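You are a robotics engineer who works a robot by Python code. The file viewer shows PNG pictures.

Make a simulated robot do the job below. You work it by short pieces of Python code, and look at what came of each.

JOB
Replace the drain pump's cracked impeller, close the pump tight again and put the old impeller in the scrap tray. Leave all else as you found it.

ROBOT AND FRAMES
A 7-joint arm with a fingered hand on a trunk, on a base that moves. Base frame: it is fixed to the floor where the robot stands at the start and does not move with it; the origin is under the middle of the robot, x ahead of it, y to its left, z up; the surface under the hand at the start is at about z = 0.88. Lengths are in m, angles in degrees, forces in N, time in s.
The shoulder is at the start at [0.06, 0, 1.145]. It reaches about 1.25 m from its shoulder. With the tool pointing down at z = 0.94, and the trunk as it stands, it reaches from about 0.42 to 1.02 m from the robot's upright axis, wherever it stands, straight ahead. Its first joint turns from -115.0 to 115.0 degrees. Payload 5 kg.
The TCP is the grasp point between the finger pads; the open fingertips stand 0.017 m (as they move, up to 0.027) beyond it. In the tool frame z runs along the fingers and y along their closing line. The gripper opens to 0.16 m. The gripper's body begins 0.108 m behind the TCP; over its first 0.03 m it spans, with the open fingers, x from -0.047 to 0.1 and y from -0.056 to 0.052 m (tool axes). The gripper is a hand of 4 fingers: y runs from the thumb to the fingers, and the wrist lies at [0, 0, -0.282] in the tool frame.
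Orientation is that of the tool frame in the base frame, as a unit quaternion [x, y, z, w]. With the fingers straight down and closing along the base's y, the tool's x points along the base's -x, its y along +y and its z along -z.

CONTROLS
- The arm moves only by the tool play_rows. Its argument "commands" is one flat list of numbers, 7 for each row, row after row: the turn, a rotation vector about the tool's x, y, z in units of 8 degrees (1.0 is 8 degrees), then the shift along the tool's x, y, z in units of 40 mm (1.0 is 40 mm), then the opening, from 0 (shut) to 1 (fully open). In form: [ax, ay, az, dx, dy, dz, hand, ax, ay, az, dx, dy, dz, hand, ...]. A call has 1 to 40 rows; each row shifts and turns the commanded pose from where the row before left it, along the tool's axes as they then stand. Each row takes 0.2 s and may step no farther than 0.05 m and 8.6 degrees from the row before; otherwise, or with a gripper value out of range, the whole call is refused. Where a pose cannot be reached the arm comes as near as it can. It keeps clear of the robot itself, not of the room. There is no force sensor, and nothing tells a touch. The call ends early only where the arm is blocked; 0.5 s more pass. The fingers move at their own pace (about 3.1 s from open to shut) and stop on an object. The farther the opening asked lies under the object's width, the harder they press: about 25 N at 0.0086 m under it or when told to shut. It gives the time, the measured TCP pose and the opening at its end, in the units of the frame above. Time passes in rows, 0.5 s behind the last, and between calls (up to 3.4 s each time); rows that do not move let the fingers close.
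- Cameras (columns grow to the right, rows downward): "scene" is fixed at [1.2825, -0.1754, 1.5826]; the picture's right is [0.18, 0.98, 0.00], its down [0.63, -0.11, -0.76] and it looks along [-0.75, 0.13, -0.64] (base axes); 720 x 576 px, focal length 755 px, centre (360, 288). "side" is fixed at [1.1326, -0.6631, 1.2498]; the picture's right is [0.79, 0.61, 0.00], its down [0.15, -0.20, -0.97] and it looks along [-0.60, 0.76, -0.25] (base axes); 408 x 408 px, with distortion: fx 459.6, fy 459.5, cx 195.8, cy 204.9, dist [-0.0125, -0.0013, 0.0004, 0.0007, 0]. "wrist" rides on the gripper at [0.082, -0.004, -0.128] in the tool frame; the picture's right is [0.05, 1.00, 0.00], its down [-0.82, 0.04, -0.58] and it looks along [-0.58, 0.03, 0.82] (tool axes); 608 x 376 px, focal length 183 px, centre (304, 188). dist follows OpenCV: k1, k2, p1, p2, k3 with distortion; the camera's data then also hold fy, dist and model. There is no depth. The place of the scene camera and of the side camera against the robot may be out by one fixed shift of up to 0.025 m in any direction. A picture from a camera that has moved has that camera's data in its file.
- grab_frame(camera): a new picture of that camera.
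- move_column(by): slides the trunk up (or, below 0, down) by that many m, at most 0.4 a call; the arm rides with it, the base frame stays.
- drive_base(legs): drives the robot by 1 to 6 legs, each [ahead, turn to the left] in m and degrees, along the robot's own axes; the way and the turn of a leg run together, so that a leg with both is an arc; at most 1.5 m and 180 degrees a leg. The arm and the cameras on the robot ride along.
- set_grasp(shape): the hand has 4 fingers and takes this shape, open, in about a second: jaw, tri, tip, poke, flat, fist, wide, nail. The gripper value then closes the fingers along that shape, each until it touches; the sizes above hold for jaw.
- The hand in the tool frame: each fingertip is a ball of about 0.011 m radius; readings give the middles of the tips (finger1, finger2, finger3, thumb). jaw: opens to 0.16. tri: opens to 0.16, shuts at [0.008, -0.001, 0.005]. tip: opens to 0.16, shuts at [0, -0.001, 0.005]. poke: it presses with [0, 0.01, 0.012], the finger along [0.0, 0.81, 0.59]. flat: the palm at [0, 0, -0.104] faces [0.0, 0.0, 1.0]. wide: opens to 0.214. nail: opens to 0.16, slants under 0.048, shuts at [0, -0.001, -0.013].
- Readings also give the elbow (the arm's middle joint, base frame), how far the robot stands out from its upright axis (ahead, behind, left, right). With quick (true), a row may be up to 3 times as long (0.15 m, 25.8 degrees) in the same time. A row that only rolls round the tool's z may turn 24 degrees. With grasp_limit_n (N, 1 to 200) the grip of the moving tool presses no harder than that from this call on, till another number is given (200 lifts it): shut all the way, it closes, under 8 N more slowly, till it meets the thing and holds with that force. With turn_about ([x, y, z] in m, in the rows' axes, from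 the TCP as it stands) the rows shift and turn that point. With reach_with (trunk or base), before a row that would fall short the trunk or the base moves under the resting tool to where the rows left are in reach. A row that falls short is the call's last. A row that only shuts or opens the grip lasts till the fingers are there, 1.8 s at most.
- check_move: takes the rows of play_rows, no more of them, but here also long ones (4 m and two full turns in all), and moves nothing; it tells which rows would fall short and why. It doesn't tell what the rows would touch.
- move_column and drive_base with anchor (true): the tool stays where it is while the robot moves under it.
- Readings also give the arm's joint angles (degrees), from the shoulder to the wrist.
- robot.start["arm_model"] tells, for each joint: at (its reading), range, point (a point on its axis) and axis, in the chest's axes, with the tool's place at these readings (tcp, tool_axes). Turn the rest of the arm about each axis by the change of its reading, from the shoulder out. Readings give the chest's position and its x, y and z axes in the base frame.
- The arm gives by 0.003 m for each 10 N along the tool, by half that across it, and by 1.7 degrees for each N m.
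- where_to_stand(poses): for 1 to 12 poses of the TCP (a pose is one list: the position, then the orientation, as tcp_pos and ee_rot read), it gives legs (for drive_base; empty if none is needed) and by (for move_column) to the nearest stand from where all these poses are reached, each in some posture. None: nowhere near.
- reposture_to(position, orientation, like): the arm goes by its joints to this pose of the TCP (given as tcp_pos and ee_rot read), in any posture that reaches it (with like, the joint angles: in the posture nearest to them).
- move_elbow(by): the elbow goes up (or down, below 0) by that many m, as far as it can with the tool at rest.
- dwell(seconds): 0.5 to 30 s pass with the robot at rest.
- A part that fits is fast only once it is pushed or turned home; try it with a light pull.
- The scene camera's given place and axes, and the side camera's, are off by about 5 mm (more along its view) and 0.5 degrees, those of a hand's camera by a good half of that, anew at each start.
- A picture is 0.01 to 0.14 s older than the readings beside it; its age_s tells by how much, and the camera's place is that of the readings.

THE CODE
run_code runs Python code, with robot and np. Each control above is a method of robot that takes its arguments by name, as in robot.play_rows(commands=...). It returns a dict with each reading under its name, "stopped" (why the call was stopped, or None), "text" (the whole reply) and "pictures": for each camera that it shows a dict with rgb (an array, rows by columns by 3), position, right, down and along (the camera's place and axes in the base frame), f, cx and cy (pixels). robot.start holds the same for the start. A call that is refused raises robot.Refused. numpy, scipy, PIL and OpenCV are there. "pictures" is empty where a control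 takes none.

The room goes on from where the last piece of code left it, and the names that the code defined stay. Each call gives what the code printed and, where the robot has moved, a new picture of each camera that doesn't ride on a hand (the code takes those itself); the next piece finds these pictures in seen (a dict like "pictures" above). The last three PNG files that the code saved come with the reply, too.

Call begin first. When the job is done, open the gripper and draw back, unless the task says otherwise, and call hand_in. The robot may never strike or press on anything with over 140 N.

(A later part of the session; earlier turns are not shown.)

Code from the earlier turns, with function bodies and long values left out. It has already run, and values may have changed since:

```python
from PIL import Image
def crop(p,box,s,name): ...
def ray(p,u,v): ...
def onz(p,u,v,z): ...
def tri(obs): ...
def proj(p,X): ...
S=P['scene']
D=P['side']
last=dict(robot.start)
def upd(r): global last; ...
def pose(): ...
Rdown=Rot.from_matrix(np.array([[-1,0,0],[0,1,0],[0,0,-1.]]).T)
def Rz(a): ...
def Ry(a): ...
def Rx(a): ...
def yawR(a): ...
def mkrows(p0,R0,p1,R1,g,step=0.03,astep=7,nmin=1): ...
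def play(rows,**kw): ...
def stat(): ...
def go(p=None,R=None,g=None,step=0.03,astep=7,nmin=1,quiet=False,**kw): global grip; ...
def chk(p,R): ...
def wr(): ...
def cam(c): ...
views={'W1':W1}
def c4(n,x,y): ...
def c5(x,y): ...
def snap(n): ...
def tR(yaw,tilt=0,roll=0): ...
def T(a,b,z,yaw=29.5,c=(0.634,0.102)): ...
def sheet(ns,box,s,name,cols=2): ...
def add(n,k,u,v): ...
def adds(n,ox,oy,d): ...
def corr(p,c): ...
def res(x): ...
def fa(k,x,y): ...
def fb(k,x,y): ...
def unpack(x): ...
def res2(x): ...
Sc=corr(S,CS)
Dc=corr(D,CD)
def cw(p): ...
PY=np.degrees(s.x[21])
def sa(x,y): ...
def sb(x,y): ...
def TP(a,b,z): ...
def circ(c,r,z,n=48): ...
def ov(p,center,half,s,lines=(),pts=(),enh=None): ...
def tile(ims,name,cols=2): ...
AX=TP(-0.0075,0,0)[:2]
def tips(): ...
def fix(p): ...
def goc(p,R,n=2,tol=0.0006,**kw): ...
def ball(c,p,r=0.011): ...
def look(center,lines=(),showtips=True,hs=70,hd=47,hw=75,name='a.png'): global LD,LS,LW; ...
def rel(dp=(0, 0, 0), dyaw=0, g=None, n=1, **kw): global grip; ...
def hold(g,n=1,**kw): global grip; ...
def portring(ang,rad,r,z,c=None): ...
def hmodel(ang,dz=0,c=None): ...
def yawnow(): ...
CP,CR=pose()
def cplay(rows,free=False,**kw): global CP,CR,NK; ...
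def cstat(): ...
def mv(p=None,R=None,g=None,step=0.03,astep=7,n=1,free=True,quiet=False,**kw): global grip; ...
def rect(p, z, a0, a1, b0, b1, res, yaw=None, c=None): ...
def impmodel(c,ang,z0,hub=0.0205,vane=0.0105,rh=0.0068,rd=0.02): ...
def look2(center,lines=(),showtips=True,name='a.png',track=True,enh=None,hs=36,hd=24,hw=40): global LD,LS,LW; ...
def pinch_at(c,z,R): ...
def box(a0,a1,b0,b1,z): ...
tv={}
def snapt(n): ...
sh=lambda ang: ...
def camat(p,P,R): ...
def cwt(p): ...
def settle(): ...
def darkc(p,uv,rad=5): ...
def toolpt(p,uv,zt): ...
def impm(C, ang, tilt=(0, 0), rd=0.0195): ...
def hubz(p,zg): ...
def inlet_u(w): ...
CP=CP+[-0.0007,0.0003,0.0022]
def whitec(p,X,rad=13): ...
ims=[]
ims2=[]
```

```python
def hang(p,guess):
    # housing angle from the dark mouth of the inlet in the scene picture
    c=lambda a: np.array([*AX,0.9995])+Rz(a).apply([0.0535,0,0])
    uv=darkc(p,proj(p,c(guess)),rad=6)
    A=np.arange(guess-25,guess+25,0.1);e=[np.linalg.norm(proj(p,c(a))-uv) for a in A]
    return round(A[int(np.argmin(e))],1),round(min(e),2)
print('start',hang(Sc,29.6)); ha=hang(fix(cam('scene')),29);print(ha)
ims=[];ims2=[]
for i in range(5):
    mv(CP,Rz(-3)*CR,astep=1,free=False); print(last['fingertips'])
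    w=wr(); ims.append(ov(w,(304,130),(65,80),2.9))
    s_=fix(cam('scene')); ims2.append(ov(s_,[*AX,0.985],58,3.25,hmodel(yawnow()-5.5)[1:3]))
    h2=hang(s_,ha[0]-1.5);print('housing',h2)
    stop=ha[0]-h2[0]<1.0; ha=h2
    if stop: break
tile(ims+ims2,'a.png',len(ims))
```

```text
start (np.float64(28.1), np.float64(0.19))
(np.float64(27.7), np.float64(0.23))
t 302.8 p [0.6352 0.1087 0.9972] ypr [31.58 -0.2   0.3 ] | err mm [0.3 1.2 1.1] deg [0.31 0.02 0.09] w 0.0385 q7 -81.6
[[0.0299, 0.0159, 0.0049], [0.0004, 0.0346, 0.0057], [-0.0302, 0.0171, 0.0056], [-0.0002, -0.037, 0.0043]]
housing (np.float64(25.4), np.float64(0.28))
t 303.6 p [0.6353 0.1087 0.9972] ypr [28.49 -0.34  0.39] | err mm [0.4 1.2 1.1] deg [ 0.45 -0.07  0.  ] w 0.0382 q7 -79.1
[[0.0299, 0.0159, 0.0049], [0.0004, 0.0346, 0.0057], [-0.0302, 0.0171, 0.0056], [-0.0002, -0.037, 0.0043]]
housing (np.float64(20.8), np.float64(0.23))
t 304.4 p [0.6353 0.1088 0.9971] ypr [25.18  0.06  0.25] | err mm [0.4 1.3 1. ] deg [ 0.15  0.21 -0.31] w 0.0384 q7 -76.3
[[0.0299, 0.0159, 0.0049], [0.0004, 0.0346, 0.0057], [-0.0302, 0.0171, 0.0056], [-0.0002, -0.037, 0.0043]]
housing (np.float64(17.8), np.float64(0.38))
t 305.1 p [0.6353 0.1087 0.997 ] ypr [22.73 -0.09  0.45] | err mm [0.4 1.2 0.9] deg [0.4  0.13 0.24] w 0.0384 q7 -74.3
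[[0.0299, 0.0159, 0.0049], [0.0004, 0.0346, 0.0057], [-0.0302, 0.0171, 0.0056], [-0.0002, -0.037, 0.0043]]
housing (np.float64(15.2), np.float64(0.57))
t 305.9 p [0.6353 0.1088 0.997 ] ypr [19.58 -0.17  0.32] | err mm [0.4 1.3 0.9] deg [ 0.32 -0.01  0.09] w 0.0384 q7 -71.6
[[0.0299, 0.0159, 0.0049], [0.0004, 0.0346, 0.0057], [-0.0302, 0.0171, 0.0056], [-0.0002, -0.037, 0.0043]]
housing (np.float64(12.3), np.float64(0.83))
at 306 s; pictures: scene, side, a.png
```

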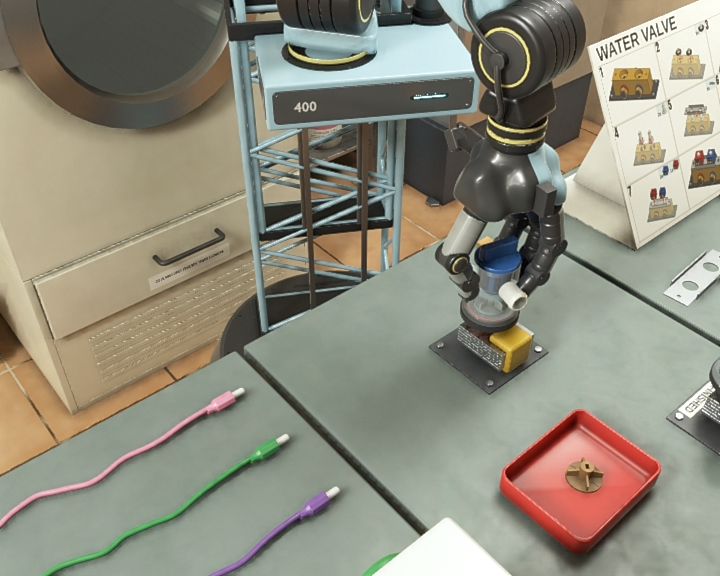

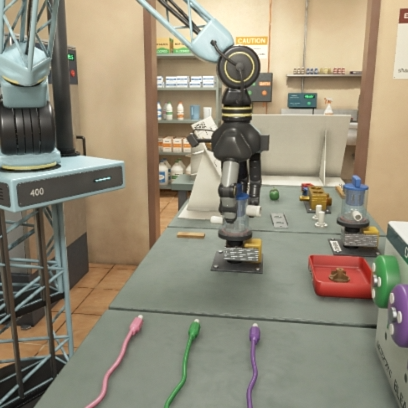

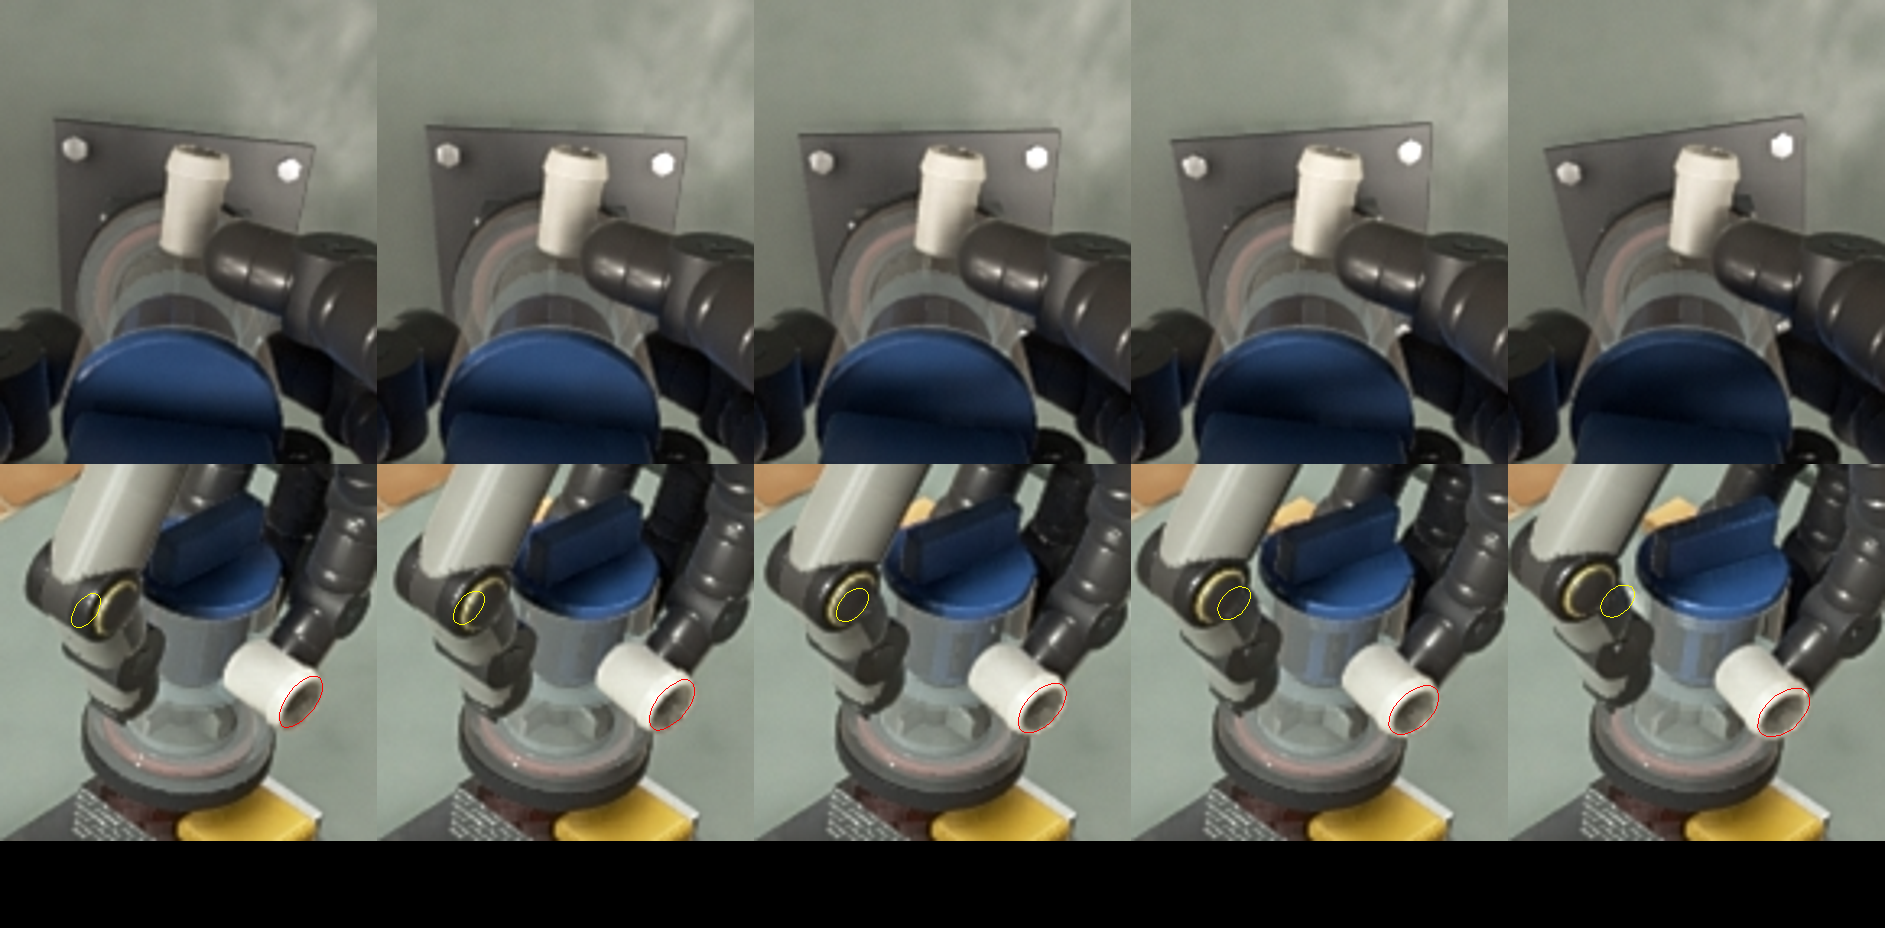

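```python
def outlet_u(w):
    g=w['rgb'][108:122,285:330].astype(float).min(2).mean(0); lo=np.percentile(g,15);wt=np.clip((g-lo)/(g.max()-lo)-0.5,0,0.25)
    return round(285+((np.arange(len(g))+.5)*wt).sum()/wt.sum(),2)
u0=outlet_u(wr());print(u0)
ims=[];ims2=[]
for i in range(8):
    mv(CP-[0,0,0.00004],Rz(-4)*CR,astep=1.2,free=False)
    w=wr(); ims.append(ov(w,(304,130),(65,80),2.9))
    s_=fix(cam('scene')); ims2.append(ov(s_,[*AX,0.985],58,3.25,hmodel(yawnow()-5.5)[1:3]))
    h2=hang(s_,ha[0]-2.5);ye=np.degrees((pose()[1]*CR.inv()).as_rotvec())[2];print('housing',h2,outlet_u(w),last['fingertips'][2])
    stop=ha[0]-h2[0]<1.5 or ye>0.7; ha=h2
    if stop: break
tile(ims[-4:]+ims2[-4:],'a.png',len(ims[-4:]))
```

```text
305.78
t 307.0 p [0.6353 0.1084 0.997 ] ypr [16.79 -0.29  0.42] | err mm [0.4 0.9 1. ] deg [ 0.45 -0.12  1.31] w 0.0384 q7 -69.4
housing (np.float64(12.2), np.float64(0.75)) 303.97 [-0.03, 0.0185, 0.0062]
at 307 s; pictures: scene, side, a.png
```

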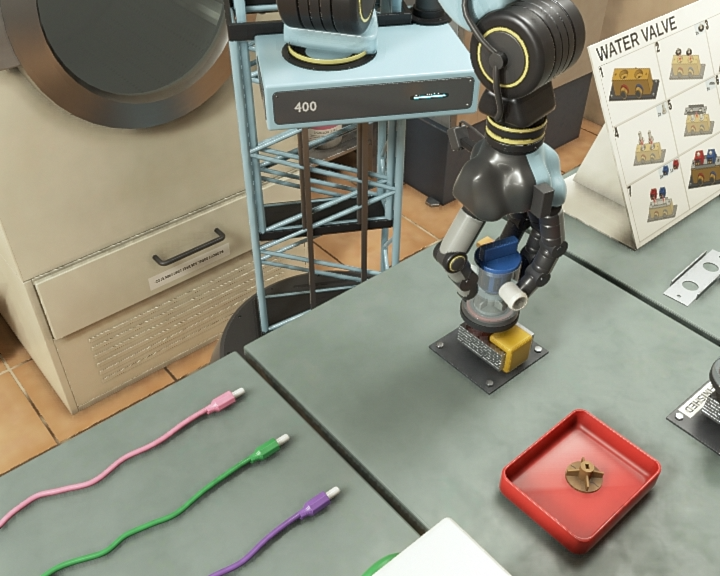

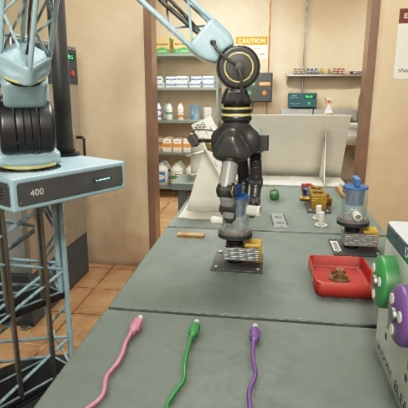

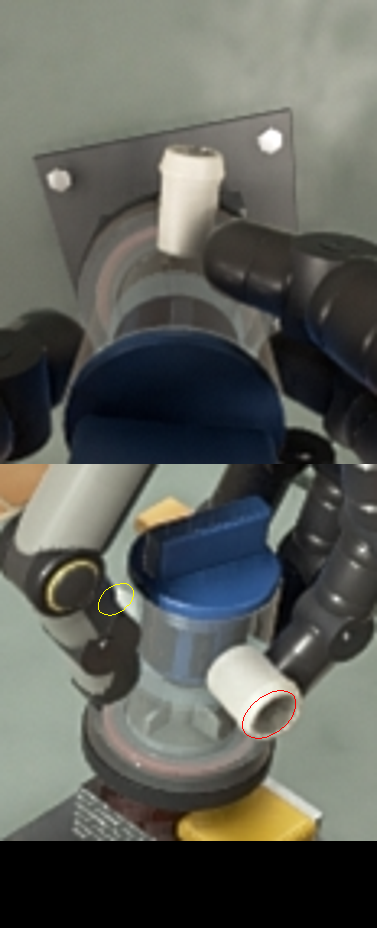

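```python
ims=[];ims2=[]
for i in range(3):
    mv(CP,Rz(-2.5)*CR,astep=0.8,free=False); settle()
    w=wr(); ims.append(ov(w,(304,130),(65,80),2.9))
    s_=fix(cam('scene')); ims2.append(ov(s_,[*AX,0.985],58,3.25,hmodel(14)[1:3]))
    h2=hang(s_,ha[0]-1);ye=np.degrees((pose()[1]*CR.inv()).as_rotvec())[2];print('housing',h2,round(ye,2),outlet_u(w),last['fingertips'])
    ha=h2
    if ye>2.6: break
tile(ims+ims2,'a.png',len(ims))
```

```text
t 308.0 p [0.635  0.1083 0.9972] ypr [14.82 -0.13  0.1 ] | err mm [0.1 0.8 1.2] deg [ 0.09 -0.05  1.83] w 0.0377 q7 -67.6
housing (np.float64(12.2), np.float64(0.78)) 1.49 301.84 [[0.03, 0.0146, 0.0048], [0.0003, 0.0347, 0.0063], [-0.0299, 0.0188, 0.006], [-0.0002, -0.037, 0.0043]]
t 309.6 p [0.6347 0.107  0.9962] ypr [11.93 -0.49  0.29] | err mm [-0.2 -0.5  0.2] deg [ 0.35 -0.37  1.44] w 0.0376 q7 -65.1
housing (np.float64(12.3), np.float64(0.81)) 1.33 298.97 [[0.0289, 0.0123, 0.0053], [0.0003, 0.0347, 0.0063], [-0.0296, 0.0197, 0.0056], [-0.0002, -0.037, 0.0043]]
t 311.0 p [0.6344 0.1069 0.9962] ypr [ 9.76 -0.03  0.34] | err mm [-0.5 -0.6  0.2] deg [0.31 0.08 1.77] w 0.0375 q7 -63.4
housing (np.float64(12.2), np.float64(0.78)) 1.65 297.04 [[0.0289, 0.0123, 0.0053], [0.0003, 0.0347, 0.0063], [-0.0296, 0.0197, 0.0056], [-0.0002, -0.037, 0.0043]]
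at 312 s; pictures: scene, side, a.png
```

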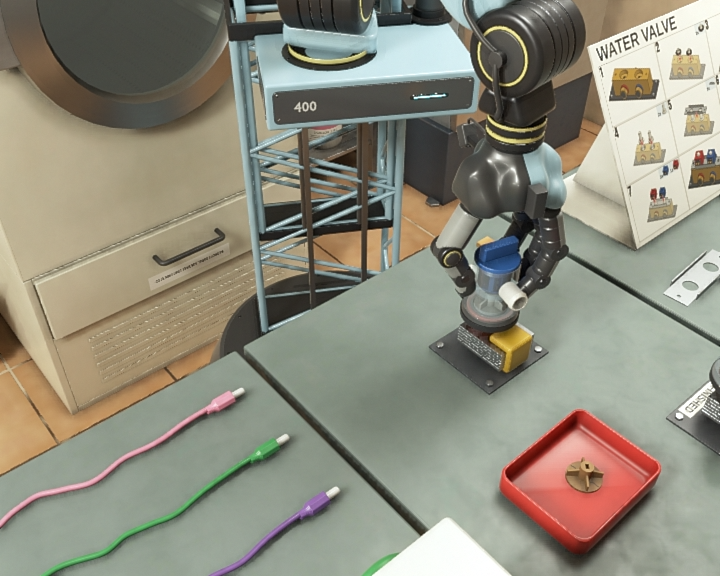

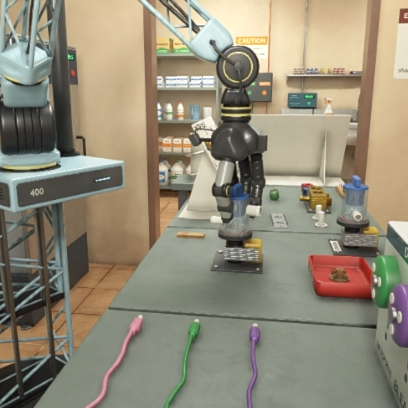

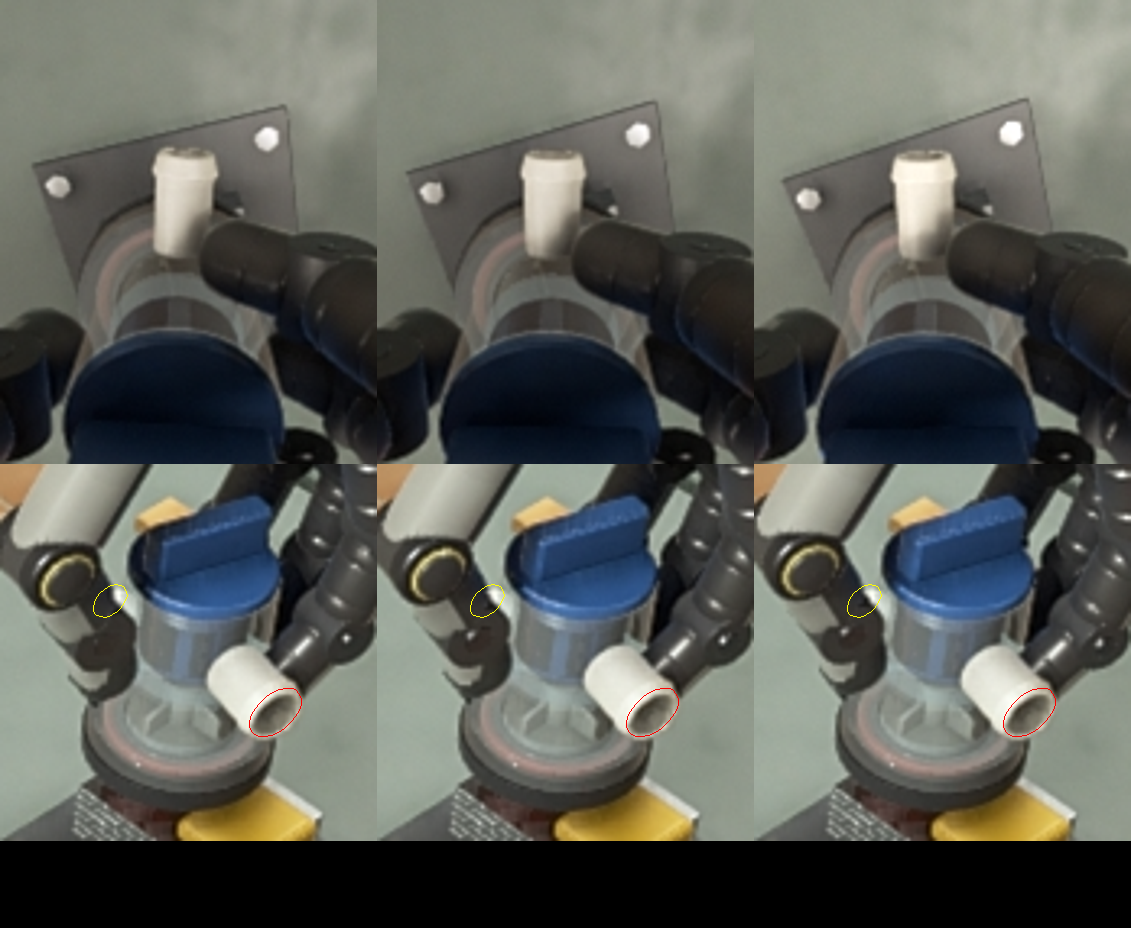

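```python
hold(0.4,2); hold(0.8,2)
print(hang(fix(cam('scene')),12))
mv([*AX,1.12],step=0.015); settle()
SF=fix(cam('scene'));DF=fix(cam('side'));print(hang(SF,12))
mv(T(0.03,0,1.11,PY,AX),yawR(PY)); settle(); snapt('F1')
tile([ov(SF,[*AX,0.99],66,4.5,hmodel(14)),ov(DF,[*AX,0.99],44,6.75,hmodel(14)),ov(tv['F1'],[*AX,1.0],60,4.95),
      ov(Sc,[*AX,0.99],66,4.5,hmodel(PY)),ov(Dc,[*AX,0.99],44,6.75,hmodel(PY)),ov(cw(views['W3']),[*AX,1.0],60,4.95)],'a.png',3)
```

```text
t 313.4 p [0.6352 0.1065 0.9962] ypr [ 8.02 -0.12  0.11] w 0.0653 q [25.6, 30.6, 45.5, 113.6, -29.1, 47.7, -62.0]
[[0.0309, 0.0419, 0.0062], [-0.0004, 0.0425, 0.0064], [-0.0304, 0.043, 0.0059], [0.0003, -0.0464, 0.0036]]
t 315.2 p [0.6352 0.1065 0.9962] ypr [ 8.15 -0.12  0.11] w 0.1282 q [25.6, 30.6, 45.5, 113.6, -29.1, 47.7, -62.0]
[[0.03, 0.0743, 0.0072], [-0.0007, 0.0744, 0.0071], [-0.0306, 0.0741, 0.0062], [0.0001, -0.077, 0.0033]]
(np.float64(12.3), np.float64(0.83))
t 317.4 p [0.6343 0.1059 1.1208] ypr [ 8.15 -0.24  0.21] | err mm [-0.6 -1.4  0.6] deg [ 0.17 -0.13  0.13] w 0.1285 q7 -69.9
(np.float64(12.3), np.float64(0.77))
t 319.3 p [0.6614 0.1219 1.1097] ypr [29.44  0.16  0.28] | err mm [ 0.2 -0.5 -0.3] deg [ 0.14  0.23 -0.16] w 0.1285 q7 -85.5
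at 320 s; pictures: scene, side, a.png
```

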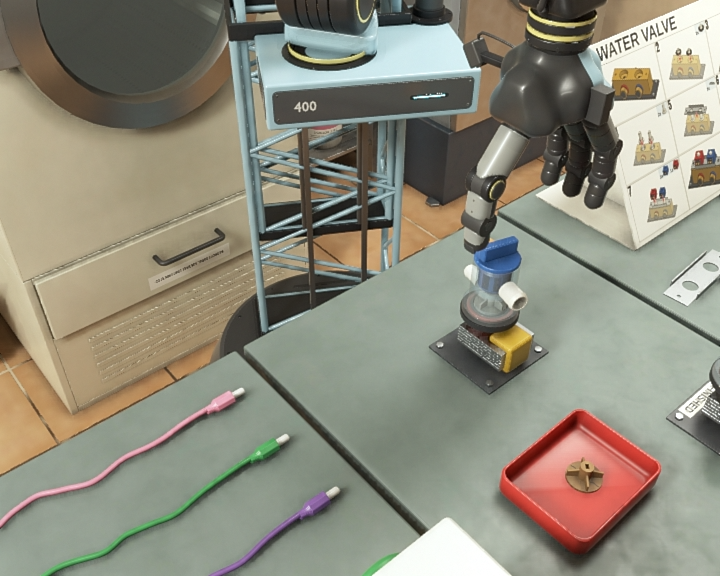

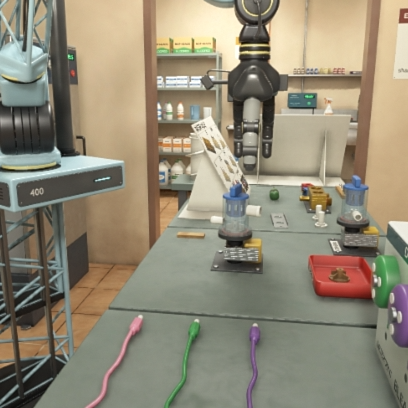

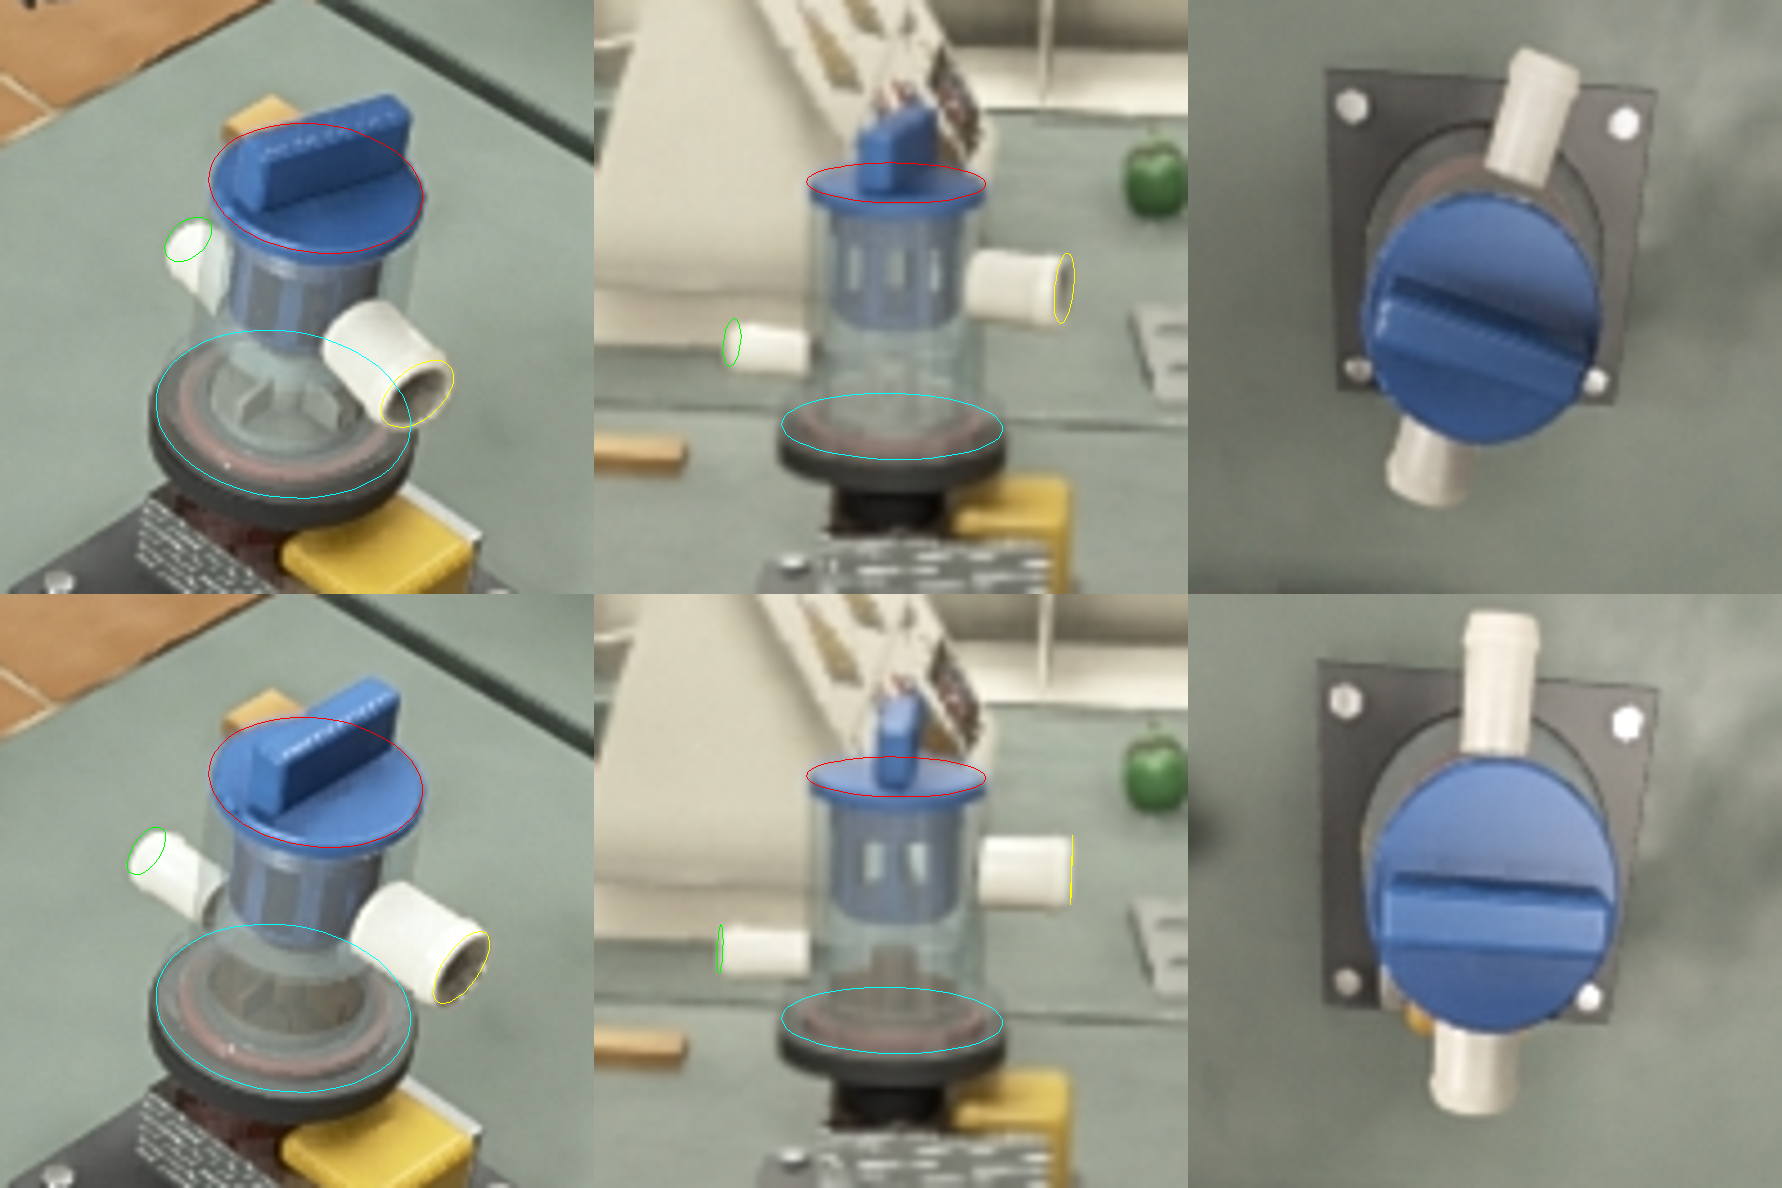

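```python
def handle(ang): return [np.array([[*AX,1.0495]]*5)+Rz(ang).apply(np.array([(1,1,0),(1,-1,0),(-1,-1,0),(-1,1,0),(1,1,0)])*[0.005,0.0235,0])]
mv(T(0.0,0,1.16,PY,AX),yawR(PY),g=1.0)
mv([0.635,-0.33,1.16],Rdown); settle()
SF=fix(cam('scene'));DF=fix(cam('side'));print(hang(SF,12),last['width'])
tile([ov(SF,[*AX,1.02],50,6,handle(13.8)+hmodel(13.8)[1:3]),ov(tv['F1'],[*AX,1.02],60,5,handle(13.8)+hmodel(13.8)[1:3]),ov(Sc,[*AX,1.02],50,6,handle(PY)+hmodel(PY)[1:3]),ov(cw(views['W3']),[*AX,1.02],60,5,handle(PY)+hmodel(PY)[1:3])],'a.png',2)
df=lambda a,b: Image.fromarray((np.abs(a['rgb'].astype(int)-b['rgb'].astype(int))*3).clip(0,255).astype('uint8'))
tile([df(SF,S),df(DF,D).resize((576,576))],'b.png')
```

```text
t 320.7 p [0.634  0.1081 1.1608] ypr [29.43  0.05  0.25] | err mm [-0.9  0.4  0.7] deg [ 0.16  0.15 -0.16] w 0.1595 q7 -90.1
t 324.2 p [ 0.6345 -0.3302  1.16  ] ypr [0.   0.34 0.23] | err mm [-0.4 -0.2 -0. ] deg [0.2 0.3 0. ] w 0.1603 q7 -103.1
(np.float64(12.3), np.float64(0.78)) 0.1603
at 325 s; pictures: scene, side, a.png, b.png
```

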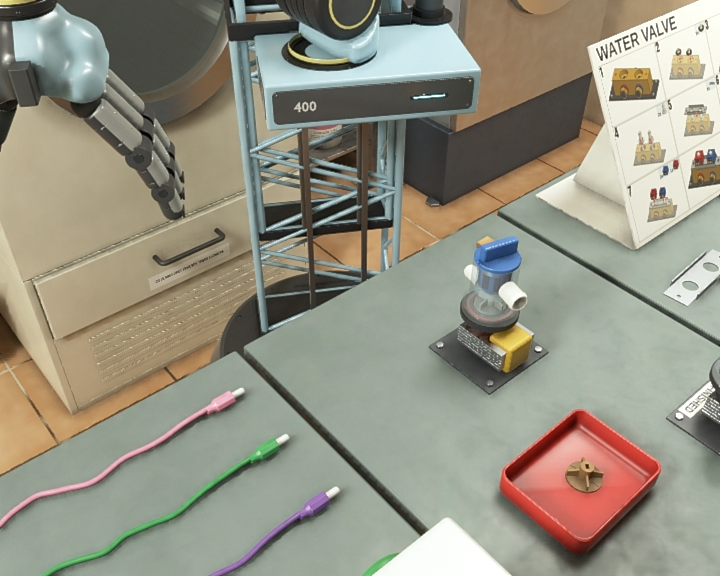

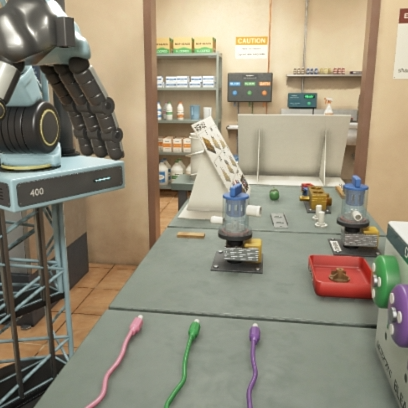

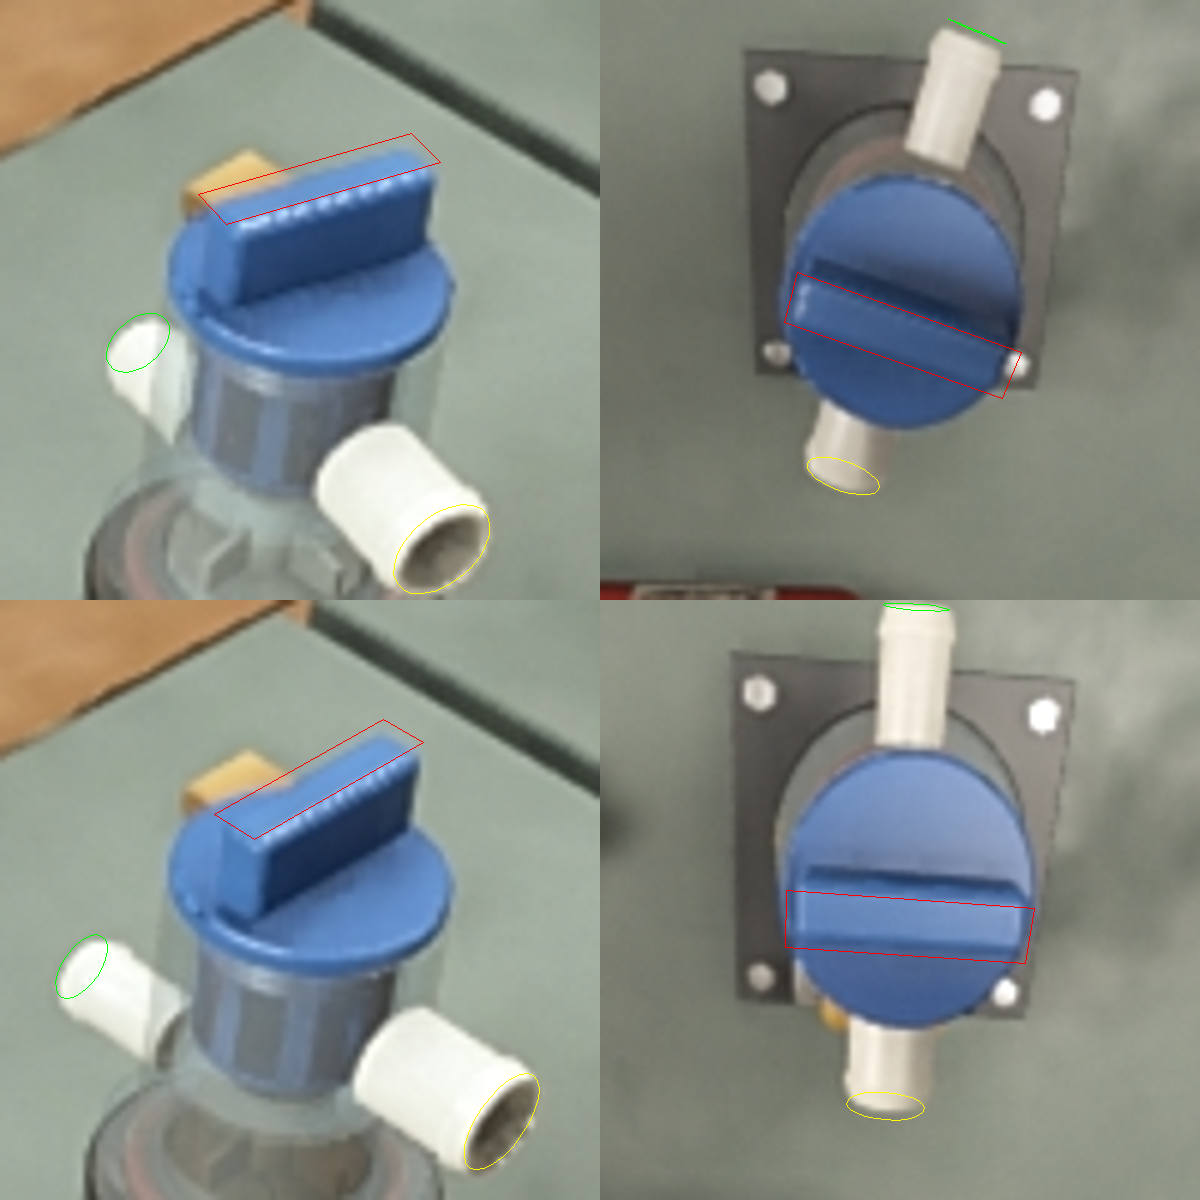

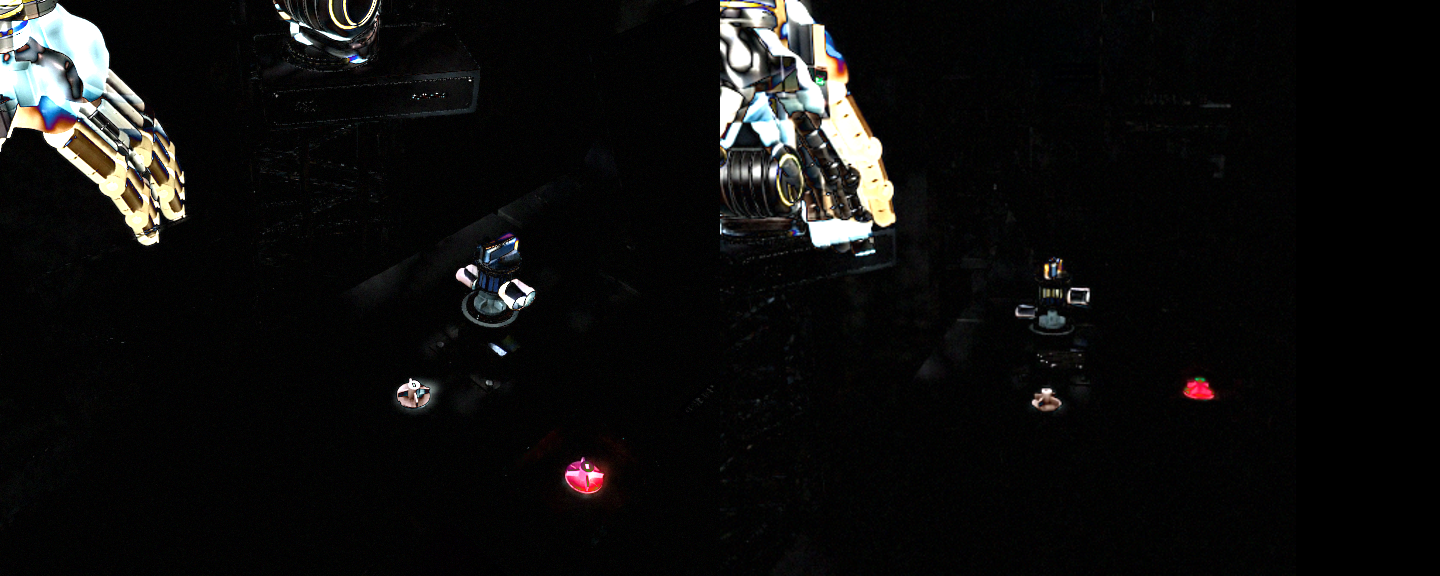

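Request:
hand_in()

```text
Handed in.
```

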